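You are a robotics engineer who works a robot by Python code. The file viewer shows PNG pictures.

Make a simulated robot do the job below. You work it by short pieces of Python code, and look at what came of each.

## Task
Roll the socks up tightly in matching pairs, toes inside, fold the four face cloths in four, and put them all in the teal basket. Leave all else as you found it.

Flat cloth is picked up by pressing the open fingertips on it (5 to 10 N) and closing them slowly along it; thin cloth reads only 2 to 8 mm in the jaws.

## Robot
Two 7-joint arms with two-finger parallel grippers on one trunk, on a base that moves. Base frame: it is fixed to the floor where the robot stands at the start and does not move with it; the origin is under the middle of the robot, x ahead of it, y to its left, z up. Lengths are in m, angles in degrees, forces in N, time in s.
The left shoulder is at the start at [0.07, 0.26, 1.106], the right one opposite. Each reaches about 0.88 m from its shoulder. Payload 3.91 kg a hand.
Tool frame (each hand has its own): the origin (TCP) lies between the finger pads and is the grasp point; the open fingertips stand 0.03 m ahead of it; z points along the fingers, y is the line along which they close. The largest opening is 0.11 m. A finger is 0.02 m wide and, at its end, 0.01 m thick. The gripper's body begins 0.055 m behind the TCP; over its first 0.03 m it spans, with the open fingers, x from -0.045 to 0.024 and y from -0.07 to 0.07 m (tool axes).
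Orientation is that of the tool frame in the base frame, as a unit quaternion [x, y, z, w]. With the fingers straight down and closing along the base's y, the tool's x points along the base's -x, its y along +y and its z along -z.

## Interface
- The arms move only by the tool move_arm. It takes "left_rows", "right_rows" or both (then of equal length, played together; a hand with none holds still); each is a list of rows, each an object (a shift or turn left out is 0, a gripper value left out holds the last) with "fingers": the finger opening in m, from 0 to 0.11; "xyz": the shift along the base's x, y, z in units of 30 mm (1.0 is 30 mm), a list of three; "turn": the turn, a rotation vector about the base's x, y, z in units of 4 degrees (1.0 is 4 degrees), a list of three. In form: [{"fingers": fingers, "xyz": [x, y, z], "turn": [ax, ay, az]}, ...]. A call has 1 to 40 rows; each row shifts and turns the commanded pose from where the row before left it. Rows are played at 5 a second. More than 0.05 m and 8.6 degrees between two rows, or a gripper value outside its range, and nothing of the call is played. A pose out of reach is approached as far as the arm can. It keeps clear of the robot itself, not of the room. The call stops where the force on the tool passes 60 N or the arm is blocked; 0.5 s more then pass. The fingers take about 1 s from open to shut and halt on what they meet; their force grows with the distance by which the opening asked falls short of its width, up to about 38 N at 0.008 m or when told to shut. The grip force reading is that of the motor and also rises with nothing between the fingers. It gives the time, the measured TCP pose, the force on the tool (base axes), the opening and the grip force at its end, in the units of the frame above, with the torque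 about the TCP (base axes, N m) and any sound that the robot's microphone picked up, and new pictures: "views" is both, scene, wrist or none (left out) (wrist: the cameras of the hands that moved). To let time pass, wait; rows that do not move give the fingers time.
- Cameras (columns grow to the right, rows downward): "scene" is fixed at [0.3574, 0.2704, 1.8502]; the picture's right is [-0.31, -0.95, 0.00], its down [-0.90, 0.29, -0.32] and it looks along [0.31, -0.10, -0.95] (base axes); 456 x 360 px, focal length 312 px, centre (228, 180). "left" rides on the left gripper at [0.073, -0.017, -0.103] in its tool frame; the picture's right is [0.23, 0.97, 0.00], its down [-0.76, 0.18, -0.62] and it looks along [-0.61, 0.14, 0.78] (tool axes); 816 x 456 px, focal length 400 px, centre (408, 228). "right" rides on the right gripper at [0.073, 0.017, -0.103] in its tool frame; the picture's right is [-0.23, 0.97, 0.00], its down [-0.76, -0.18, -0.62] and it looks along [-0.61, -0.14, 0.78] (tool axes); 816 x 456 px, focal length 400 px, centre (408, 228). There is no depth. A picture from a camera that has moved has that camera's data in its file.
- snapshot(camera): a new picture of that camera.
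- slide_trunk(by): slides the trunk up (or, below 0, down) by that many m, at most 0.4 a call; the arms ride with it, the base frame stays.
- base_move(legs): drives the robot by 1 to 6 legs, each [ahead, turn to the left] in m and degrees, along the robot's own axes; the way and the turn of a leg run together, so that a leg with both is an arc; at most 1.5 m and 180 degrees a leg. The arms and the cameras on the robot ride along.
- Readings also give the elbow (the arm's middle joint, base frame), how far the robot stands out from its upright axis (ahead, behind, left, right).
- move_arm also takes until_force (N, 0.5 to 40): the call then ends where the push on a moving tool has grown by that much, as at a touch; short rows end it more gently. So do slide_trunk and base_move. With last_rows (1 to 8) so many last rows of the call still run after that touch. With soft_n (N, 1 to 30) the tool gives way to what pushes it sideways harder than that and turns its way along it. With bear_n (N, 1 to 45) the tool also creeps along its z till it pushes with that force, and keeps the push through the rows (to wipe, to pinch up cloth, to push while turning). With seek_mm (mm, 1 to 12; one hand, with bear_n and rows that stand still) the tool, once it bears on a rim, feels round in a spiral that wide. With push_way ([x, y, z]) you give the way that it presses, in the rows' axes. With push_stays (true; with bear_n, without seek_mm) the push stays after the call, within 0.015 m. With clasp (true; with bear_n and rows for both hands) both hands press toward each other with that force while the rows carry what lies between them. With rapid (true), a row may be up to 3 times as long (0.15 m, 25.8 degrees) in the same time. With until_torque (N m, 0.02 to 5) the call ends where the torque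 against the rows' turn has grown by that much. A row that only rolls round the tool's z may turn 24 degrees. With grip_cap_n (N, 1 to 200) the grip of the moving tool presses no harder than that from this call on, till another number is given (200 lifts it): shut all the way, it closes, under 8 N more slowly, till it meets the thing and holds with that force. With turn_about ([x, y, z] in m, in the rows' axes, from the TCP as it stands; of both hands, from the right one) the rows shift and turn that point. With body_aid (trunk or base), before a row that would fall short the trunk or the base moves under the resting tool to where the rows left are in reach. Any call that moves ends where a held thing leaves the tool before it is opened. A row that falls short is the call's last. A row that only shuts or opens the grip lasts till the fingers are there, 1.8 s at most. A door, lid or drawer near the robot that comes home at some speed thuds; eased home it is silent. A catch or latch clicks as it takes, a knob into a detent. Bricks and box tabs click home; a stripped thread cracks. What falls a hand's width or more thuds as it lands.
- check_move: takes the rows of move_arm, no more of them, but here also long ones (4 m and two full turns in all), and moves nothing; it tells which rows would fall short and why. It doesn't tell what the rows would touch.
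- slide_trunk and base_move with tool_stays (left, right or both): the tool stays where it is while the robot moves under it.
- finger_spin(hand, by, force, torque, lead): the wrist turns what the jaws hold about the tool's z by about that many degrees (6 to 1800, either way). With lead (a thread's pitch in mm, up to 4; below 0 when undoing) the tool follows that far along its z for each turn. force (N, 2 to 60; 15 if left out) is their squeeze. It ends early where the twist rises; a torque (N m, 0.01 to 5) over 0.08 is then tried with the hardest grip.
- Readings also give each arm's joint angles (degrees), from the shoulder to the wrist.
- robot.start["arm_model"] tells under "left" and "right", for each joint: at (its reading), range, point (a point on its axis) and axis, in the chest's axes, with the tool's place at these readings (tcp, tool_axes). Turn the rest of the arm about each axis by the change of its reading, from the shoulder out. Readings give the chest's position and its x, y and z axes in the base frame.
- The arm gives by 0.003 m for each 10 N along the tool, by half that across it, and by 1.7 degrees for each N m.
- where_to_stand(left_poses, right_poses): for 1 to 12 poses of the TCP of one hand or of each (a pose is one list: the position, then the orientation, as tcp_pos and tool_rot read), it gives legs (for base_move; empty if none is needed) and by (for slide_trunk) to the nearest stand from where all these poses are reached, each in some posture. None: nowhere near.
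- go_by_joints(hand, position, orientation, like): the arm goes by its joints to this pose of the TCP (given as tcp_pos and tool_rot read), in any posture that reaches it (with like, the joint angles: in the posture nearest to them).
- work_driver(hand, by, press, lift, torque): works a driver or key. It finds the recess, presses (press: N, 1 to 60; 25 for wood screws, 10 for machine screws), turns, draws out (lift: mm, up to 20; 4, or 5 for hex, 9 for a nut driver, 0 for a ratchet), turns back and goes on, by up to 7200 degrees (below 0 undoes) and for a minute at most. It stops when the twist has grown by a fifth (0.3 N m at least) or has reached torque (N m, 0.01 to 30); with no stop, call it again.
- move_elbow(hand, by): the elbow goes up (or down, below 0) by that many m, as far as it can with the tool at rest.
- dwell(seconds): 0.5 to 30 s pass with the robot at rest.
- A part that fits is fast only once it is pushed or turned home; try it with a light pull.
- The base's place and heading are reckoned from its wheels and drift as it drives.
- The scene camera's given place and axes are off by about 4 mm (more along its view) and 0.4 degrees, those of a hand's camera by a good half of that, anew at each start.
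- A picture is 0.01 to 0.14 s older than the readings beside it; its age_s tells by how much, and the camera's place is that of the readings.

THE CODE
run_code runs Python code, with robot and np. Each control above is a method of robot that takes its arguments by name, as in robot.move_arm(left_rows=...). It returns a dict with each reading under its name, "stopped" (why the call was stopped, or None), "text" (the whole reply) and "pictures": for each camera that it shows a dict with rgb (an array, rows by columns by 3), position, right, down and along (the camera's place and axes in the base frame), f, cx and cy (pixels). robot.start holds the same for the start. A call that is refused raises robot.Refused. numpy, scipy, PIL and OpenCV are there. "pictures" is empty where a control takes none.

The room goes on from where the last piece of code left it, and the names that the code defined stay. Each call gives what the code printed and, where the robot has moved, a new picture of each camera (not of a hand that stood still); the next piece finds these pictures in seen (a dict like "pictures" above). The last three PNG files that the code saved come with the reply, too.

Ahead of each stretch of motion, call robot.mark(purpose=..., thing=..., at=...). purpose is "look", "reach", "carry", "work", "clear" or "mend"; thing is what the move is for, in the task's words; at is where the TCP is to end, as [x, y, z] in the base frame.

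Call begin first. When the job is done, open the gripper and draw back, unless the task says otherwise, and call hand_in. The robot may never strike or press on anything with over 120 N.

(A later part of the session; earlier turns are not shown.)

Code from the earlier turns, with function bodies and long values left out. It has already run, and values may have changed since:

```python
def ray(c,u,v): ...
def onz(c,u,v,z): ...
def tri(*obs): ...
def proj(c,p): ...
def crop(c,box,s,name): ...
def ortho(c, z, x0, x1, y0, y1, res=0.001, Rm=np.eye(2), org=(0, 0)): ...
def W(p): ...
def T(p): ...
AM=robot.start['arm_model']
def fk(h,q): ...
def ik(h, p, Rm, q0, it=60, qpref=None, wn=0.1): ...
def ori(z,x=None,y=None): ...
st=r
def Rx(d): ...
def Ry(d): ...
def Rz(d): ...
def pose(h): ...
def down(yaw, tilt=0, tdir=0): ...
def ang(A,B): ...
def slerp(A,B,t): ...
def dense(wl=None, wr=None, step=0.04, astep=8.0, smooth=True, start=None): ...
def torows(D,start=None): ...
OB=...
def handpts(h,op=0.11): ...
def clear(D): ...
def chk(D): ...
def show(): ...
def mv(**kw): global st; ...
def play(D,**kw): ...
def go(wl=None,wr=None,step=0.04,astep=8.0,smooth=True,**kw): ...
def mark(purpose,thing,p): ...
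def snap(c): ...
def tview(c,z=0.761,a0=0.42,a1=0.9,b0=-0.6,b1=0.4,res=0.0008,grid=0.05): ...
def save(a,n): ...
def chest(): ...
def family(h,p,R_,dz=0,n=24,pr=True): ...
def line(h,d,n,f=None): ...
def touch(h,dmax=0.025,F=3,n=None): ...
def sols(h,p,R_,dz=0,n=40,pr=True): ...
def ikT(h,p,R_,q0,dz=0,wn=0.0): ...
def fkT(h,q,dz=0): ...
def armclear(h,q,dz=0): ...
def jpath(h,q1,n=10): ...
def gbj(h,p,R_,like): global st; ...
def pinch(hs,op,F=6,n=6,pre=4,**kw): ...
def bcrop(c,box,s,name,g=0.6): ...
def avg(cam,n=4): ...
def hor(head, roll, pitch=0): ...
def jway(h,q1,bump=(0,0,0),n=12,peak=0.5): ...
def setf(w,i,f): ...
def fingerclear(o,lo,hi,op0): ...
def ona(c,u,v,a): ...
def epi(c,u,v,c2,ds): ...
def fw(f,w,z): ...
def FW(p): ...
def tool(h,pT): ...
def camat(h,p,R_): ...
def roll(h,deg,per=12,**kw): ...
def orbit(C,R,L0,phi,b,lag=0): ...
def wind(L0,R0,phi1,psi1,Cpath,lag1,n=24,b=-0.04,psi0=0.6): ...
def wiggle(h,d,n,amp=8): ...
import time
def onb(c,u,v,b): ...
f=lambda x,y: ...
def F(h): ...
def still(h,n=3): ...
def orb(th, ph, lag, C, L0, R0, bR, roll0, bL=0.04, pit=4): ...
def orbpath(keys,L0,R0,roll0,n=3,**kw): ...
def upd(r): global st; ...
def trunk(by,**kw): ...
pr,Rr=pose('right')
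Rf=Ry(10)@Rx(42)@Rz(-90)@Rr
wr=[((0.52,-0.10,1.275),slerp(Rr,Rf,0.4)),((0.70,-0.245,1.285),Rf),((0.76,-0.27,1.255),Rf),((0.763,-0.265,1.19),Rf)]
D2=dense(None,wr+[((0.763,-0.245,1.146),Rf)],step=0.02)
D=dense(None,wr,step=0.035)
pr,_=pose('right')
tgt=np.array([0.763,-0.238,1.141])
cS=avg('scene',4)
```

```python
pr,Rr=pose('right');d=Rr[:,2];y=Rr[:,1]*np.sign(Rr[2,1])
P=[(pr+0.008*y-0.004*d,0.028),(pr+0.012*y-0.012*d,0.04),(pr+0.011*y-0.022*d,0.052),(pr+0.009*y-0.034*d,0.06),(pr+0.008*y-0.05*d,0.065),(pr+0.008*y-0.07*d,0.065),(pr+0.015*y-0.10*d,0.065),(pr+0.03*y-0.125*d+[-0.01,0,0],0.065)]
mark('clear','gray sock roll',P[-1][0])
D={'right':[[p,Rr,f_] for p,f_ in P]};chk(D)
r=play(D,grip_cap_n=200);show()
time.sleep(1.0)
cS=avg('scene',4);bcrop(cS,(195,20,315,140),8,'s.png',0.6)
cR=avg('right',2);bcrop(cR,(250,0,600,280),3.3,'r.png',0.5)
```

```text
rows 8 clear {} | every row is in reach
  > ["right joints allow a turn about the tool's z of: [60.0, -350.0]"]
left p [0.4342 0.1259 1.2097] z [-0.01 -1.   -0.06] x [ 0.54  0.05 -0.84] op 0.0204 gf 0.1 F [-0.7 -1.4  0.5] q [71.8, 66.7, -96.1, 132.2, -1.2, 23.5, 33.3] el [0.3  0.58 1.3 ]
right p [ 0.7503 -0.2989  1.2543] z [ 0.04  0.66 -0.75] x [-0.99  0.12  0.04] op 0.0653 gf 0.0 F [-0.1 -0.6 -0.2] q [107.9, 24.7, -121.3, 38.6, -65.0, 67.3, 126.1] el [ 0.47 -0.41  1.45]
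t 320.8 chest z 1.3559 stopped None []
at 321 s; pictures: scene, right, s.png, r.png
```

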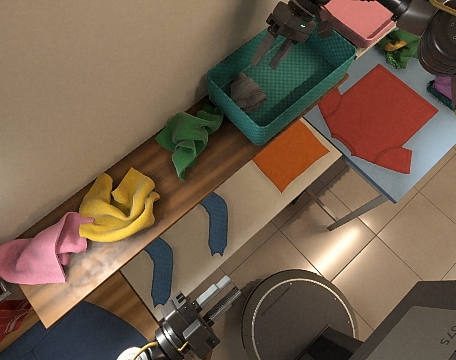

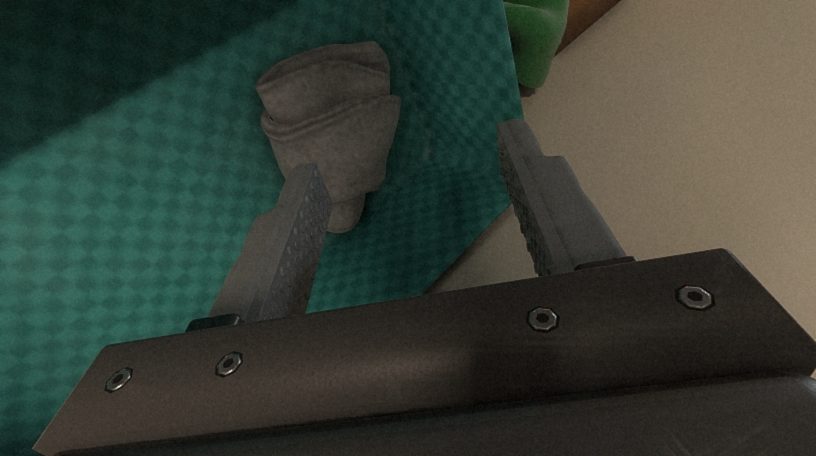

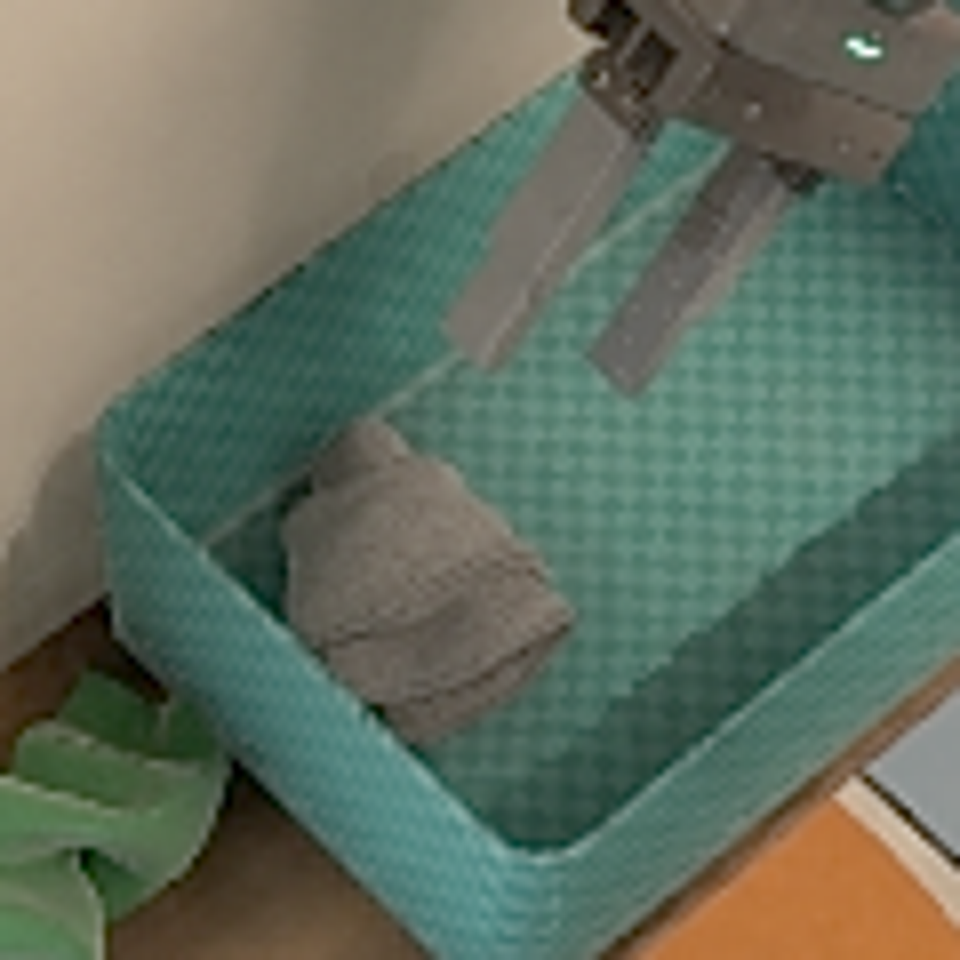

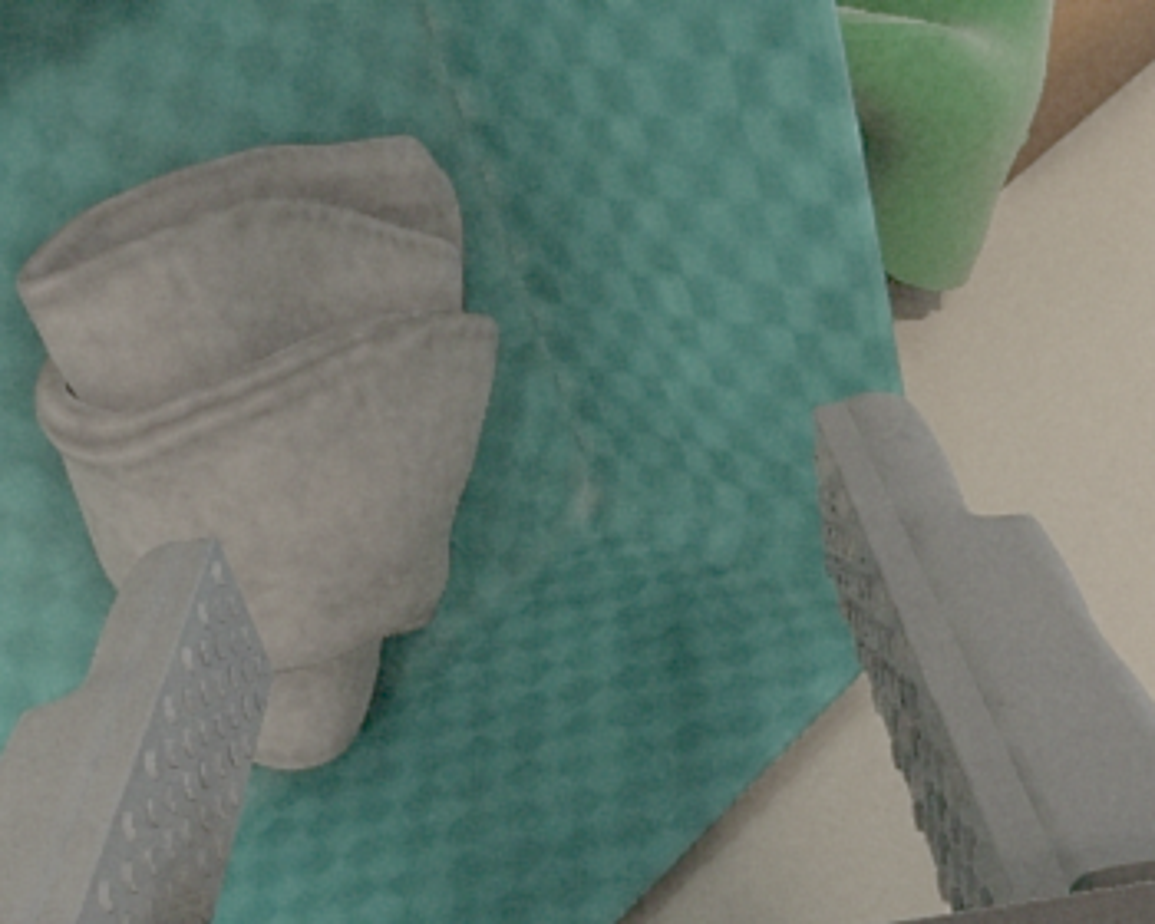

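```python
cS=avg('scene',8);cR=avg('right',4)
fs=lambda x,y:(195+x/8,20+y/8);fr=lambda x,y:(250+x/3.3,y/3.3)
for n,u1,u2 in [('inner -b corner',fs(575,615),fr(20,280)),('inner +b low',fs(425,745),fr(410,138)),('outer +b',fs(320,650),fr(495,320)),('outer -b',fs(530,560),fr(40,400)),('core',fs(350,420),fr(300,768)),('outer back',fs(282,530),fr(435,620))]:
    p,e=tri((cS,*u1),(cR,*u2));print(n,T(p).round(3),e)
a=tview(cR,1.125,0.68,0.86,-0.33,-0.16,0.0002,0.02);save((255*(a/255.)**0.6).astype(np.uint8),'r.png')
bcrop(cR,(250,20,420,250),5,'r2.png',0.45)
```

```text
inner -b corner [ 0.723 -0.286  1.137] [0.0017, 0.0017]
inner +b low [ 0.728 -0.215  1.137] [0.0065, 0.0065]
outer +b [ 0.77  -0.212  1.139] [0.0005, 0.0005]
outer -b [ 0.745 -0.291  1.133] [0.0064, 0.0064]
core [ 0.835 -0.287  1.124] [0.0032, 0.0032]
outer back [ 0.825 -0.243  1.121] [0.0019, 0.0019]
at 321 s; pictures: r.png, r2.png
```

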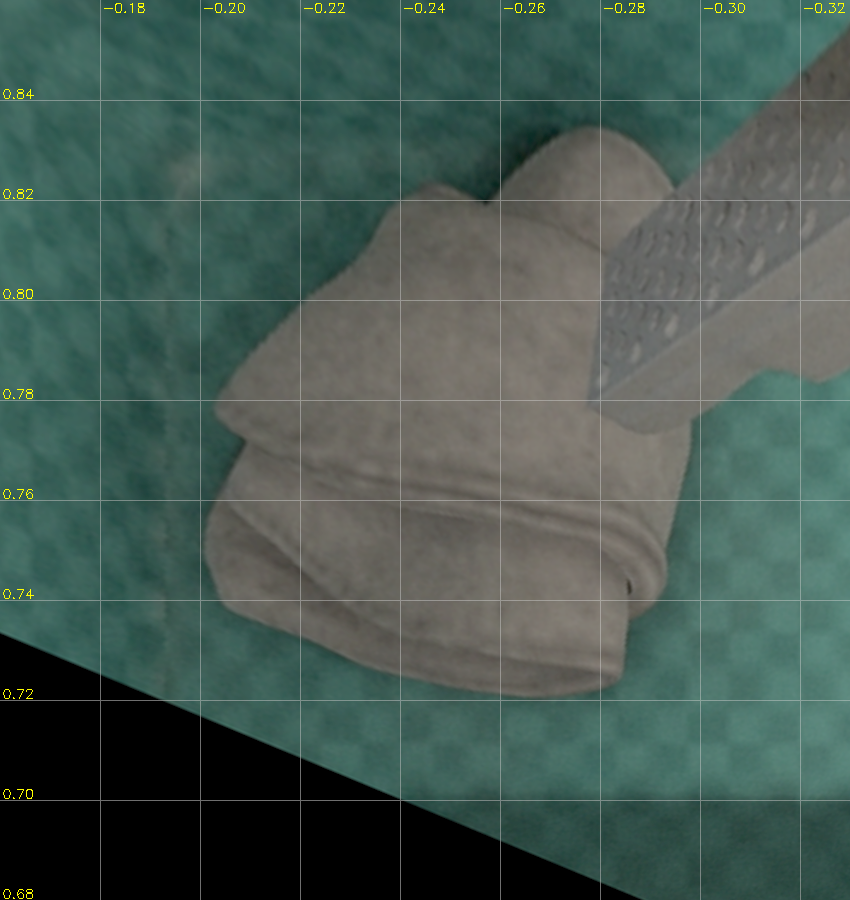

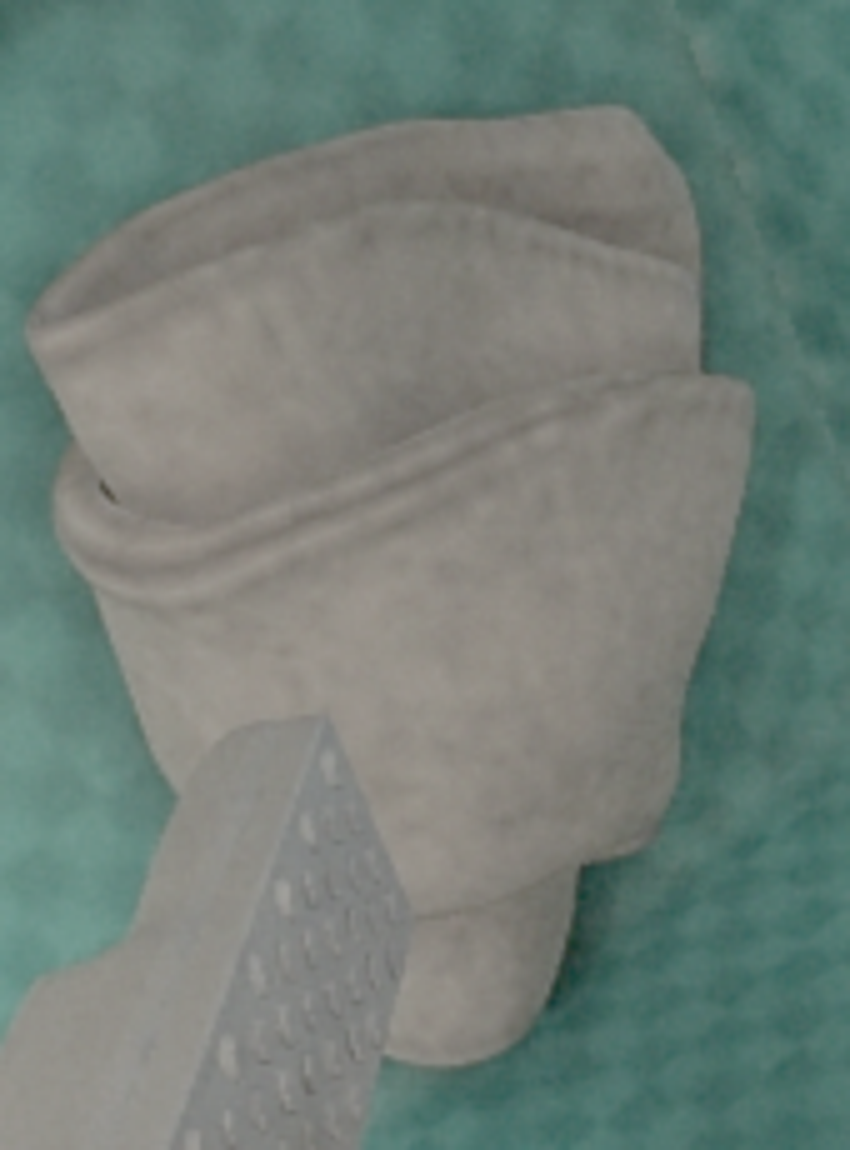

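```python
bcrop(cR,(330,0,620,320),3.4,'r.png',0.45)
for uv in [(503,5),(512,62),(522,115)]:print('left rim',T(onz(cR,*uv,1.2)).round(4))
for uv in [(378,5),(400,70),(425,140)]:print('left floor',T(onz(cR,*uv,1.107)).round(4))
for uv in [(505,208),(430,288)]:print('back rim',T(onz(cR,*uv,1.2)).round(4))
print(T(cR['position']))
```

```text
left rim [ 0.7359 -0.1748  1.2   ]
left rim [ 0.7649 -0.1759  1.2   ]
left rim [ 0.7976 -0.1759  1.2   ]
left floor [ 0.7262 -0.1814  1.107 ]
left floor [ 0.7693 -0.1829  1.107 ]
left floor [ 0.8276 -0.1839  1.107 ]
back rim [ 0.8462 -0.2075  1.2   ]
back rim [ 0.849 -0.28   1.2  ]
[ 0.6743 -0.3463  1.3466]
at 321 s; pictures: r.png
```

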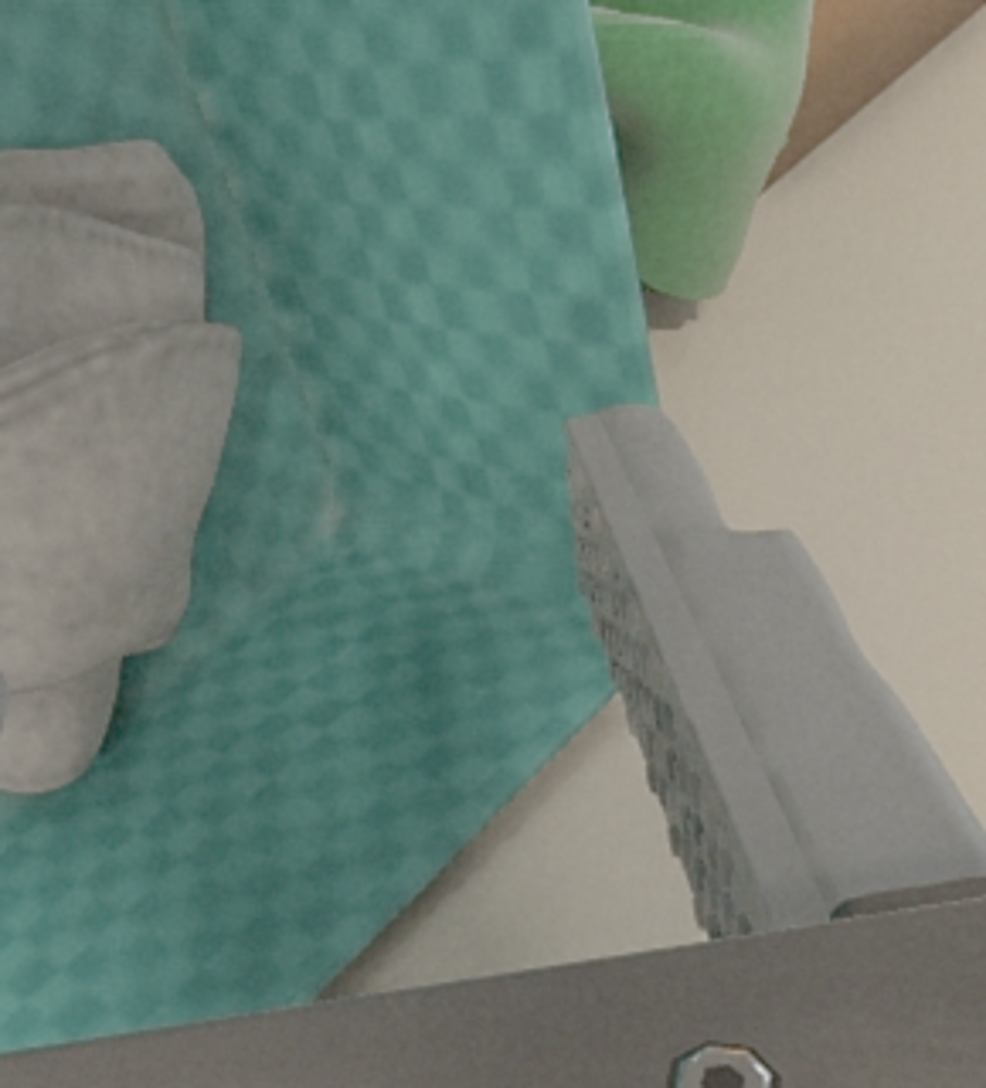

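```python
OB['bLeft']=([0.643,-0.182,1.10],[0.85,-0.175,1.202])
Rg=ori((0.12,0,-1),x=(-1,0.12,0));pR=np.array([0.758,-0.252,1.142])
wr=[((0.75,-0.258,1.225),Rg,0.096),(pR+[-0.004,0,0.03],Rg),(pR,Rg)]
D=dense(None,wr,step=0.02);chk(D)
q=st['right_joint angles']
for p_,R_,_ in D['right']+[[pR+[0.025,0,0],Rg,0]]:
    q,e,er=ikT('right',p_,R_,q)
print(q.round(0),round(e,4),armclear('right',q))
```

```text
rows 10 clear {('right', 'bLeft'): (0.0, 9), ('right', 'bFront'): (0.02, 9)} | every row is in reach
[ 102.    5. -129.   35.  -70.   34.  131.] 0.0 {'table': 0.342, 'shelf': -0.003, 'wall': 0.021, 'wood': 0.683, 'blue': 0.443, 'bFront': 0.036, 'bBack': 0.013, 'bLeft': 0.0, 'bRight': 0.188}
at 321 s; pictures: scene
```

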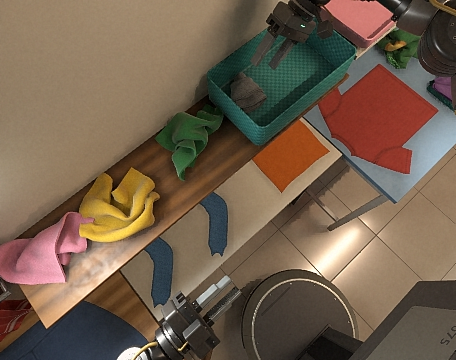

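```python
mark('mend','gray sock roll',pR)
r=go(None,wr[:2],step=0.025)
pr,_=pose('right')
r=mv(right_rows=line('right',pR-pr,7),until_force=3);show()
cR=avg('right',2);bcrop(cR,(150,0,700,320),2.2,'r.png',0.45)
```

```text
> ["right joints allow a turn about the tool's z of: [40.0, -330.0]"]
  > ["right joints allow a turn about the tool's z of: [40.0, -330.0]"]
left p [0.4347 0.1259 1.2095] z [-0.01 -1.   -0.06] x [ 0.54  0.05 -0.84] op 0.0204 gf 0.1 F [-1.  -2.   0.6] q [71.8, 66.7, -96.1, 132.2, -1.2, 23.5, 33.3] el [0.3  0.58 1.3 ]
right p [ 0.7574 -0.252   1.141 ] z [ 0.12 -0.   -0.99] x [-0.99  0.12 -0.12] op 0.0962 gf 0.0 F [-0.2 -0.4  0.3] q [104.4, 12.7, -121.6, 52.4, -69.9, 23.7, 139.0] el [ 0.5  -0.33  1.43]
t 325.4 chest z 1.3563 stopped None []
at 326 s; pictures: scene, right, r.png
```

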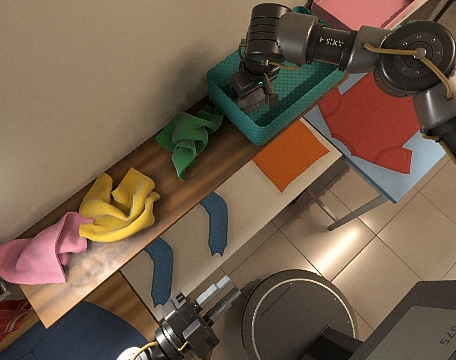

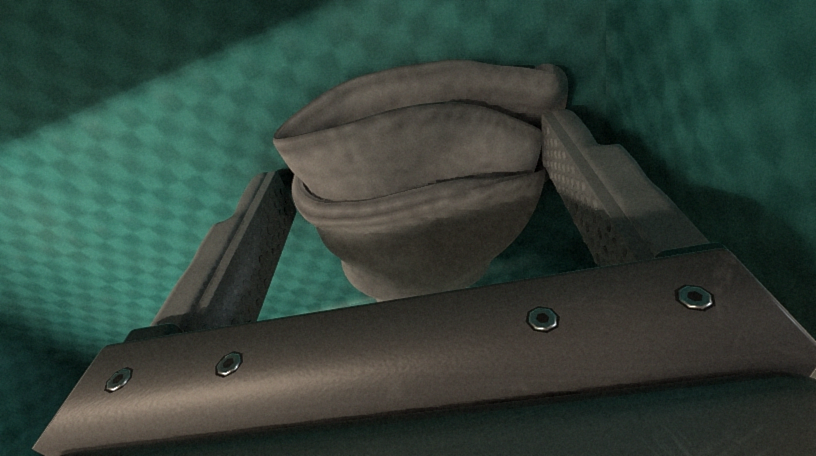

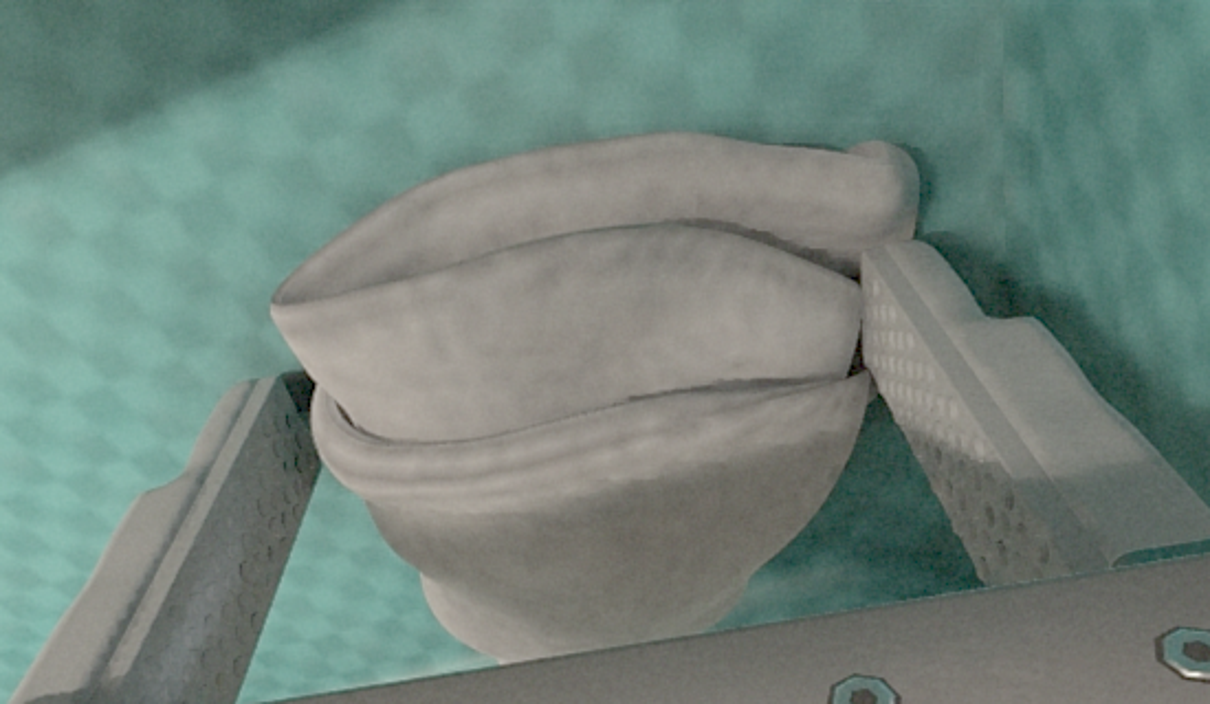

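```python
pr,Rr=pose('right')
p1=pr+[0,0.009,0.005]
D={'right':[[pr+[0,0.002,0.004],Rr,0.088]]+[[pr+[0,0.002+0.007*t,0.005],Rr,0.088-0.058*t] for t in np.linspace(0,1,6)[1:]]}
r=play(D);show()
cR=avg('right',2);bcrop(cR,(200,0,650,320),2.2,'r0.png',0.45)
r=mv(right_rows=line('right',(0.023,0,0),6),until_force=4);show()
cR=avg('right',2);bcrop(cR,(200,0,650,320),2.2,'r.png',0.45)
cS=avg('scene',4);bcrop(cS,(195,20,315,140),8,'s.png',0.6)
```

```text
> ["right joints allow a turn about the tool's z of: [40.0, -330.0]"]
left p [0.4345 0.1261 1.2096] z [-0.01 -1.   -0.06] x [ 0.54  0.05 -0.84] op 0.0204 gf 0.1 F [-0.6 -1.9  0.7] q [71.7, 66.7, -96.1, 132.2, -1.2, 23.5, 33.3] el [0.3  0.58 1.3 ]
right p [ 0.7573 -0.2425  1.1466] z [ 0.12 -0.   -0.99] x [-0.99  0.12 -0.12] op 0.0289 gf 0.7 F [ 0.3 -0.5  0.7] q [104.7, 11.6, -121.3, 51.9, -70.7, 24.0, 139.3] el [ 0.5  -0.32  1.44]
t 327.7 chest z 1.3563 stopped None []
  > ["right joints allow a turn about the tool's z of: [60.0, -320.0]"]
left p [0.4343 0.126  1.2096] z [-0.01 -1.   -0.06] x [ 0.54  0.05 -0.84] op 0.0204 gf 0.2 F [-0.7 -1.8  1. ] q [71.7, 66.7, -96.1, 132.2, -1.2, 23.5, 33.3] el [0.3  0.58 1.3 ]
right p [ 0.7798 -0.2433  1.146 ] z [ 0.12 -0.   -0.99] x [-0.99  0.12 -0.12] op 0.0289 gf 0.8 F [-0.3 -0.2  0.8] q [102.6, 5.3, -127.9, 37.5, -70.1, 32.5, 133.2] el [ 0.5  -0.28  1.42]
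t 330.2 chest z 1.3563 stopped None []
at 330 s; pictures: scene, right, r0.png, r.png, s.png
```

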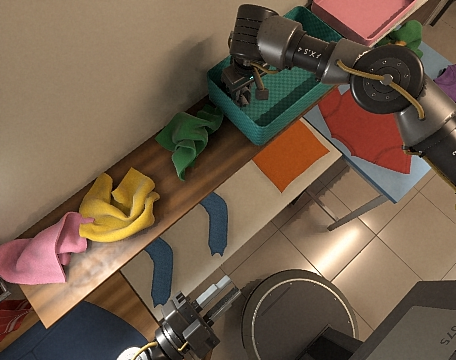

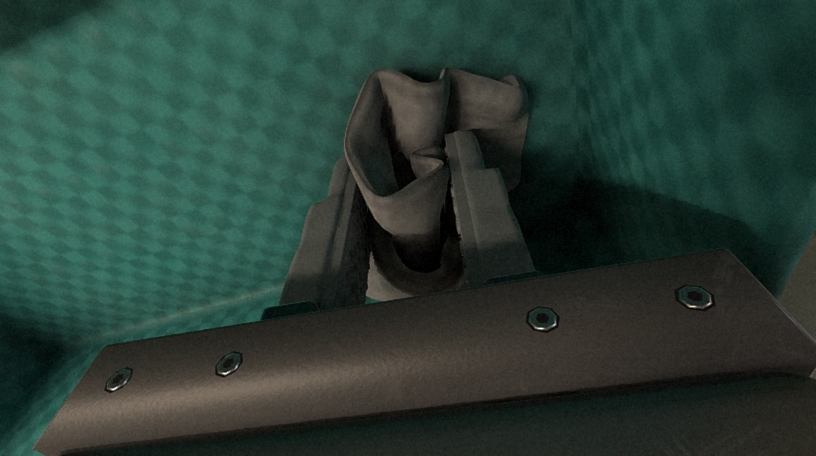

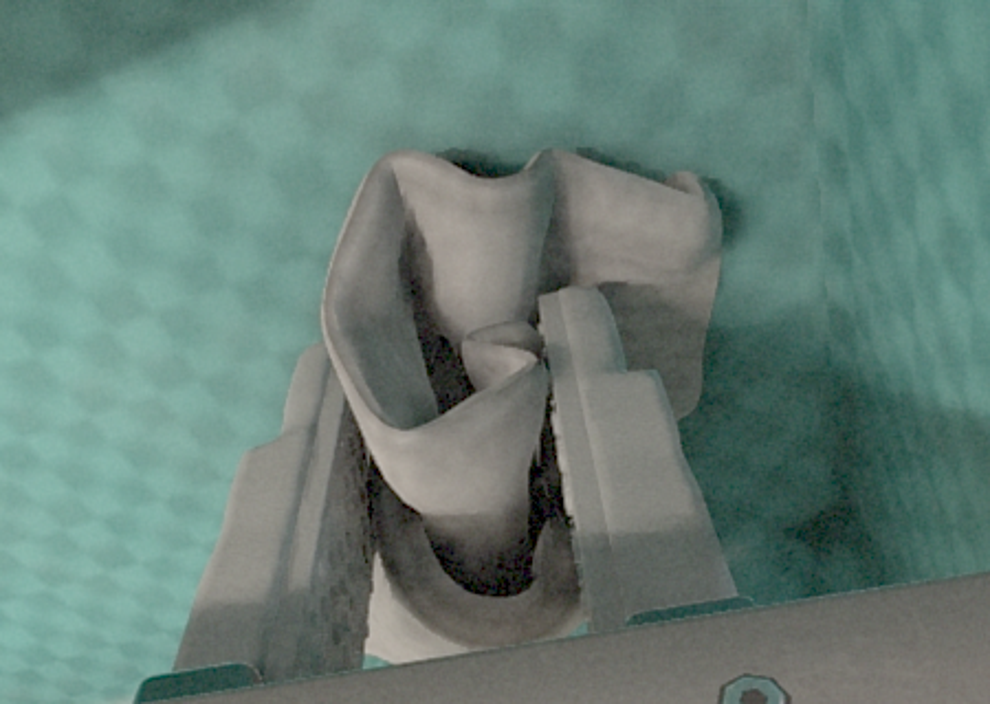

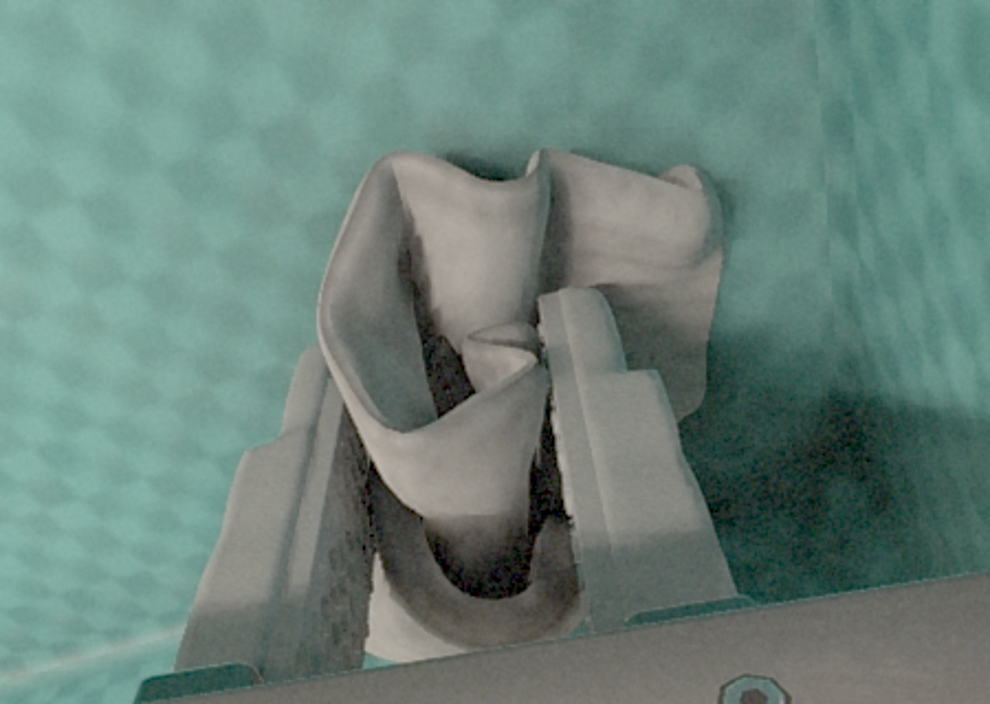

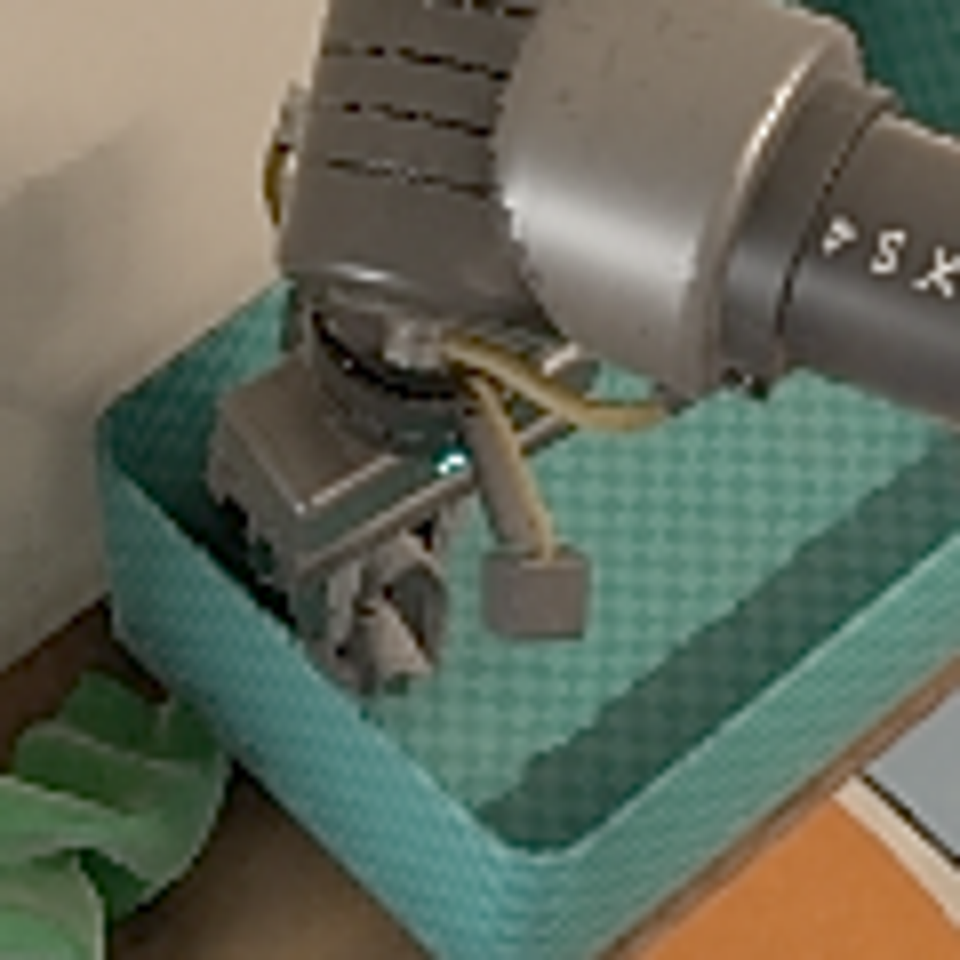

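```python
pr,Rr=pose('right')
P=[((0.779,-0.237,1.148),0.04),((0.778,-0.233,1.156),0.047),((0.777,-0.228,1.165),0.047),((0.776,-0.224,1.176),0.047),((0.774,-0.224,1.19),0.047),((0.768,-0.226,1.215),0.05),((0.755,-0.235,1.245),0.06)]
mark('clear','gray sock roll',P[-1][0])
D={'right':[[np.array(p),Rr,f_] for p,f_ in P]}
r=play(D);show()
time.sleep(1)
cR=avg('right',3);bcrop(cR,(250,0,600,320),3,'r.png',0.45)
cS=avg('scene',4);bcrop(cS,(195,20,315,140),8,'s.png',0.6)
```

```text
> ["right joints allow a turn about the tool's z of: [40.0, -320.0]"]
left p [0.435  0.1261 1.2094] z [-0.01 -1.   -0.06] x [ 0.54  0.05 -0.84] op 0.0204 gf 0.0 F [-0.7 -1.8  0.9] q [71.8, 66.7, -96.1, 132.2, -1.2, 23.5, 33.3] el [0.3  0.58 1.3 ]
right p [ 0.7549 -0.2342  1.2456] z [ 0.12 -0.   -0.99] x [-0.99  0.12 -0.12] op 0.0598 gf 0.0 F [ 0.2 -0.3  0.1] q [114.7, 7.1, -128.0, 47.8, -75.1, 36.6, 136.6] el [ 0.48 -0.29  1.5 ]
t 332.9 chest z 1.356 stopped None []
at 333 s; pictures: scene, right, r.png, s.png
```

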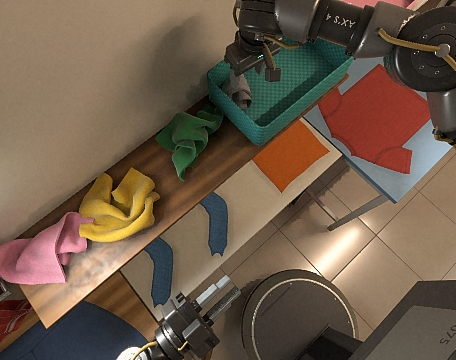

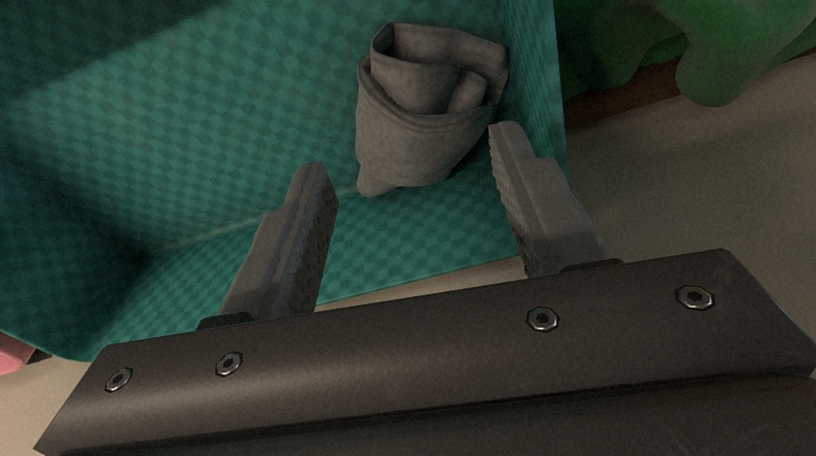

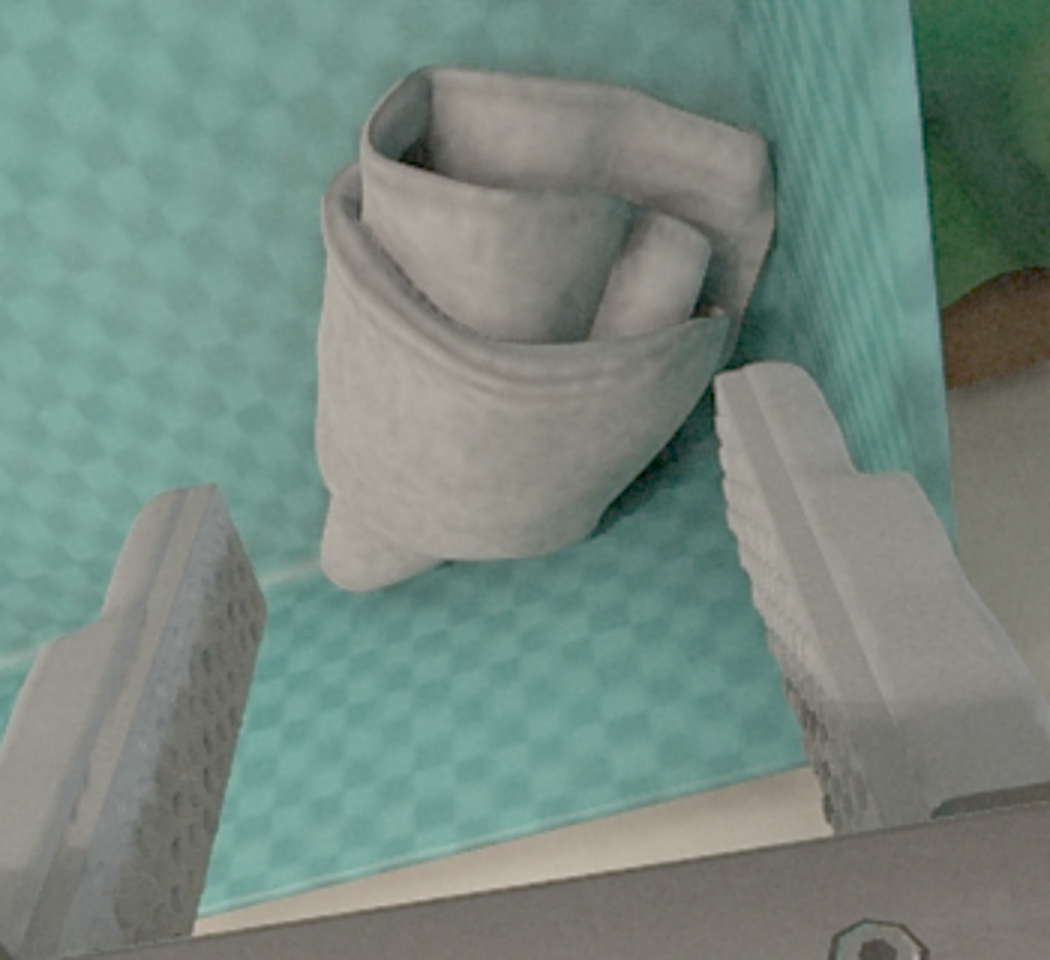

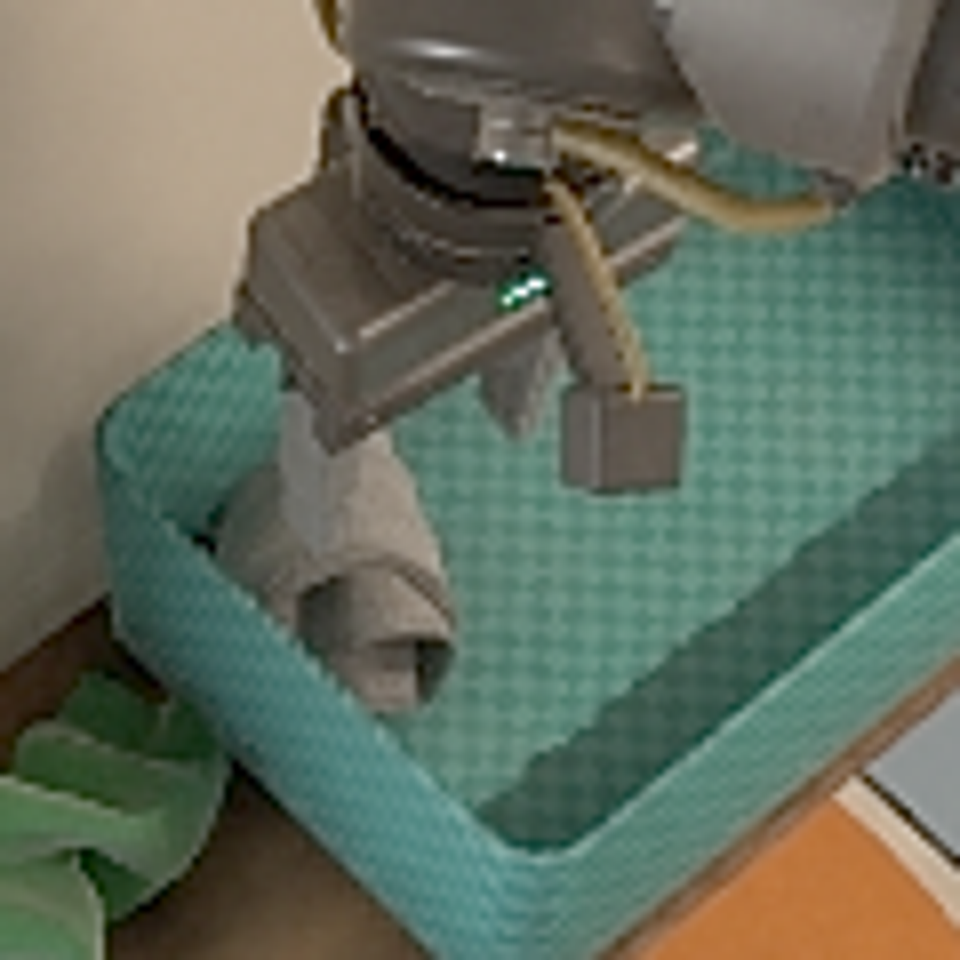

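```python
fr=lambda x,y:(250+x/3,y/3)
for n,uv,z in [('flap -b',fr(425,68),1.11),('flap end',fr(765,140),1.115),('flap end2',fr(735,350),1.11),('-b side',fr(322,250),1.13),('-b side2',fr(318,440),1.13),('core',fr(350,590),1.125),('back',fr(590,540),1.13),('+b',fr(725,320),1.135)]:
    print(n,T(onz(cR,*uv,z)).round(3))
a=tview(cR,1.125,0.68,0.88,-0.33,-0.15,0.00022,0.02);save((255*(a/255.)**0.6).astype(np.uint8),'r.png')
```

```text
flap -b [ 0.742 -0.234  1.11 ]
flap end [ 0.774 -0.18   1.115]
flap end2 [ 0.818 -0.193  1.11 ]
-b side [ 0.758 -0.261  1.13 ]
-b side2 [ 0.794 -0.279  1.13 ]
core [ 0.837 -0.291  1.125]
back [ 0.84  -0.234  1.13 ]
+b [ 0.795 -0.195  1.135]
at 333 s; pictures: r.png
```

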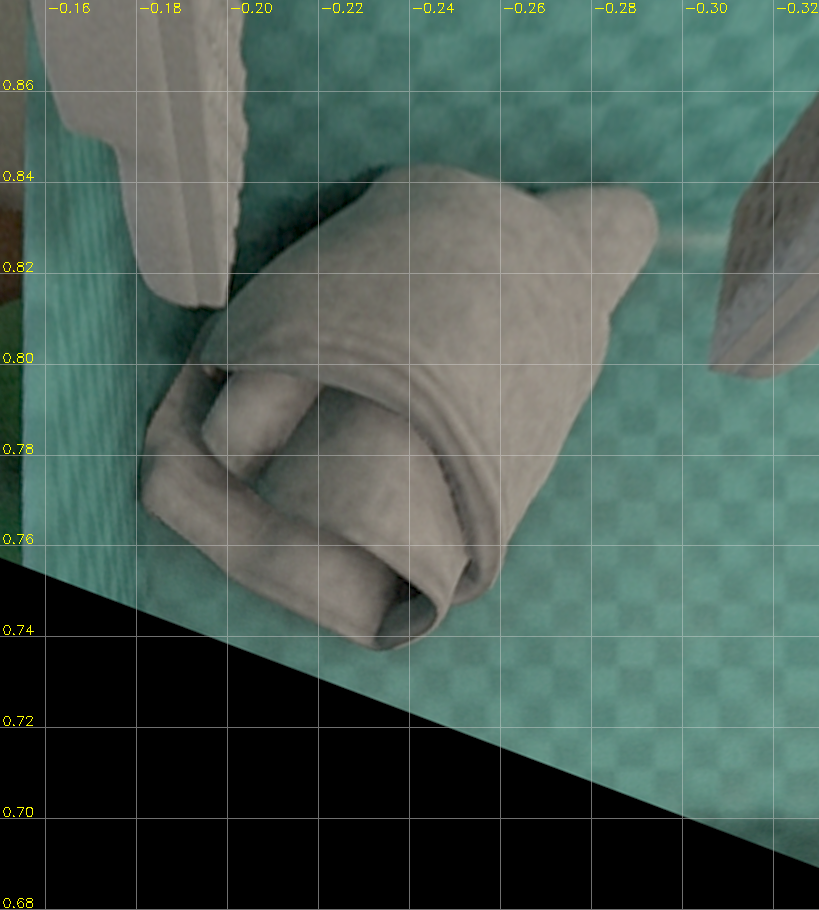

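```python
cS=avg('scene',8)
a=tview(cS,0.761,0.48,0.76,-0.12,0.37,0.0004,0.02);save((255*(a/255.)**0.7).astype(np.uint8),'s.png')
q0=st['right_joint angles']
for dz in(-0.35,-0.4):
  for tilt,td in((55,15),(55,25),(60,20)):
    print(dz,tilt,td);sols('right',(0.787,0.233,0.787),down(td,tilt,td),dz=dz,n=14)
```

```text
-0.35 55 15
-0.35 55 25
-0.35 60 20
-0.4 55 15
-0.4 55 25
-0.4 60 20
at 333 s; pictures: s.png
```

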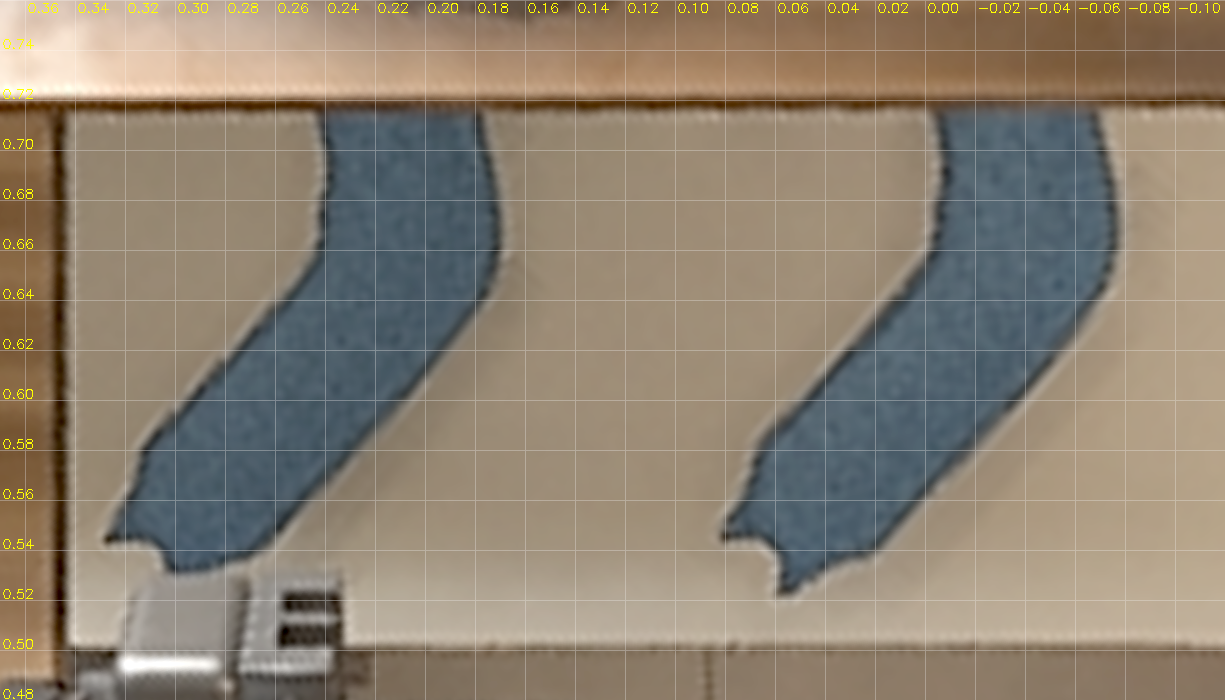

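```python
for dz in(-0.25,-0.35,-0.4):
  for p,yaw,tilt,td in(((0.575,0.28),139,35,139),((0.575,0.28),49,45,49),((0.575,0.28),49,60,49),((0.575,0.28),110,45,110),((0.575,0.28),90,55,90)):
    s=sols('right',(*p,0.787),down(yaw,tilt,td),dz=dz,n=12,pr=False)
    print(dz,yaw,tilt,td,[(o[0].round(0).tolist(),o[1].round(2).tolist(),round(o[2])) for o in sorted(s,key=lambda o:-o[2])[:1]])
```

```text
-0.25 139 35 139 []
-0.25 49 45 49 [([64.0, -20.0, -82.0, 64.0, -41.0, -44.0, -89.0], [0.44, -0.11, 0.96], 3)]
-0.25 49 60 49 [([61.0, -14.0, -93.0, 73.0, -11.0, -45.0, -101.0], [0.44, -0.15, 0.93], 9)]
-0.25 110 45 110 []
-0.25 90 55 90 [([70.0, -15.0, -91.0, 55.0, -32.0, 6.0, -118.0], [0.47, -0.14, 0.98], 8)]
-0.35 139 35 139 []
-0.35 49 45 49 [([68.0, -23.0, -64.0, 68.0, -59.0, -52.0, -85.0], [0.45, -0.1, 0.89], 0)]
-0.35 49 60 49 [([74.0, -15.0, -87.0, 81.0, -31.0, -49.0, -81.0], [0.47, -0.15, 0.91], 8)]
-0.35 110 45 110 []
-0.35 90 55 90 [([79.0, -13.0, -84.0, 64.0, -40.0, 3.0, -109.0], [0.49, -0.16, 0.94], 10)]
-0.4 139 35 139 []
-0.4 49 45 49 [([82.0, -23.0, -72.0, 68.0, -64.0, -40.0, -67.0], [0.46, -0.1, 0.92], 0)]
-0.4 49 60 49 [([72.0, -16.0, -75.0, 82.0, -42.0, -52.0, -83.0], [0.47, -0.14, 0.86], 7)]
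-0.4 110 45 110 []
-0.4 90 55 90 [([89.0, -12.0, -92.0, 68.0, -33.0, 8.0, -96.0], [0.49, -0.16, 0.95], 11)]
at 333 s; pictures: none, as the robot has not moved
```

```python
def sim(D,dz=0,q0=None,thr=0.04,skip=()):
    out={}
    for h,o in D.items():
        q=np.array(q0[h] if q0 else st[h+'_joint angles'],float);worst={};me=0;mm=999
        rg=np.array(AM[h]['range'])
        for j,(p,R_,f_) in enumerate(o):
            q,e,er=ikT(h,p,R_,q,dz=dz);me=max(me,e,er/1000);mm=min(mm,np.minimum(q-rg[:,0],rg[:,1]-q).min())
            for n,v in armclear(h,q,dz).items():
                if n not in skip and v<thr and v<worst.get(n,(9,))[0]:worst[n]=(v,j)
        print(h,'q',q.round(0),'el',fkT(h,q,dz)[2][3].round(2),'err',round(me,4),'margin',round(mm),worst);out[h]=q
    return out
pl,Rl=pose('left');pr,Rr=pose('right')
RL0=down(8,52,8)
wl=[((0.47,0.18,1.20),slerp(Rl,RL0,0.45),0.04),((0.55,0.228,1.165),RL0)]
wr=[((0.60,-0.24,1.31),hor(90,200,55),0.05),((0.46,-0.22,1.31),hor(90,100,20))]
wl=[wl[0],(np.array([0.51,0.205,1.185]),slerp(Rl,RL0,0.75)),wl[1]];wr=wr+[((0.455,-0.20,1.30),hor(90,0,0))]
D=dense(wl,wr,step=0.04,astep=8.3);chk(D);qq=sim(D)
D2=dense([((0.70,0.222,0.86),RL0),((0.787,0.233,0.79),RL0)],None,start={'left':(np.array([0.55,0.228,0.915]),RL0)});sim(D2,-0.25,qq)
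```

```text
rows 35 clear {} | left hand would fall short: row 23 (row 23: joint 3, 4 at its end (1 is at the shoulder); short by 0.002 m and 3.0 degrees; another posture of the arm reaches the last pose; with body_aid the robot looks for a place from which the rows are in reach)
left q [ 123.    2. -147.  144.  -73.  -51.   59.] el [0.46 0.25 1.54] err 0.0051 margin 0 {}
right q [  98.   74. -113.  130.    8.   34. -100.] el [ 0.26 -0.63  1.36] err 0.0 margin 11 {}
left q [  99.   18. -139.   84.  -30.  -38.  -18.] el [0.49 0.35 1.14] err 0.0 margin 4 {'table': (0.002, 6), 'shelf': (0.034, 6), 'wall': (0.03, 6)}
at 333 s; pictures: scene
```

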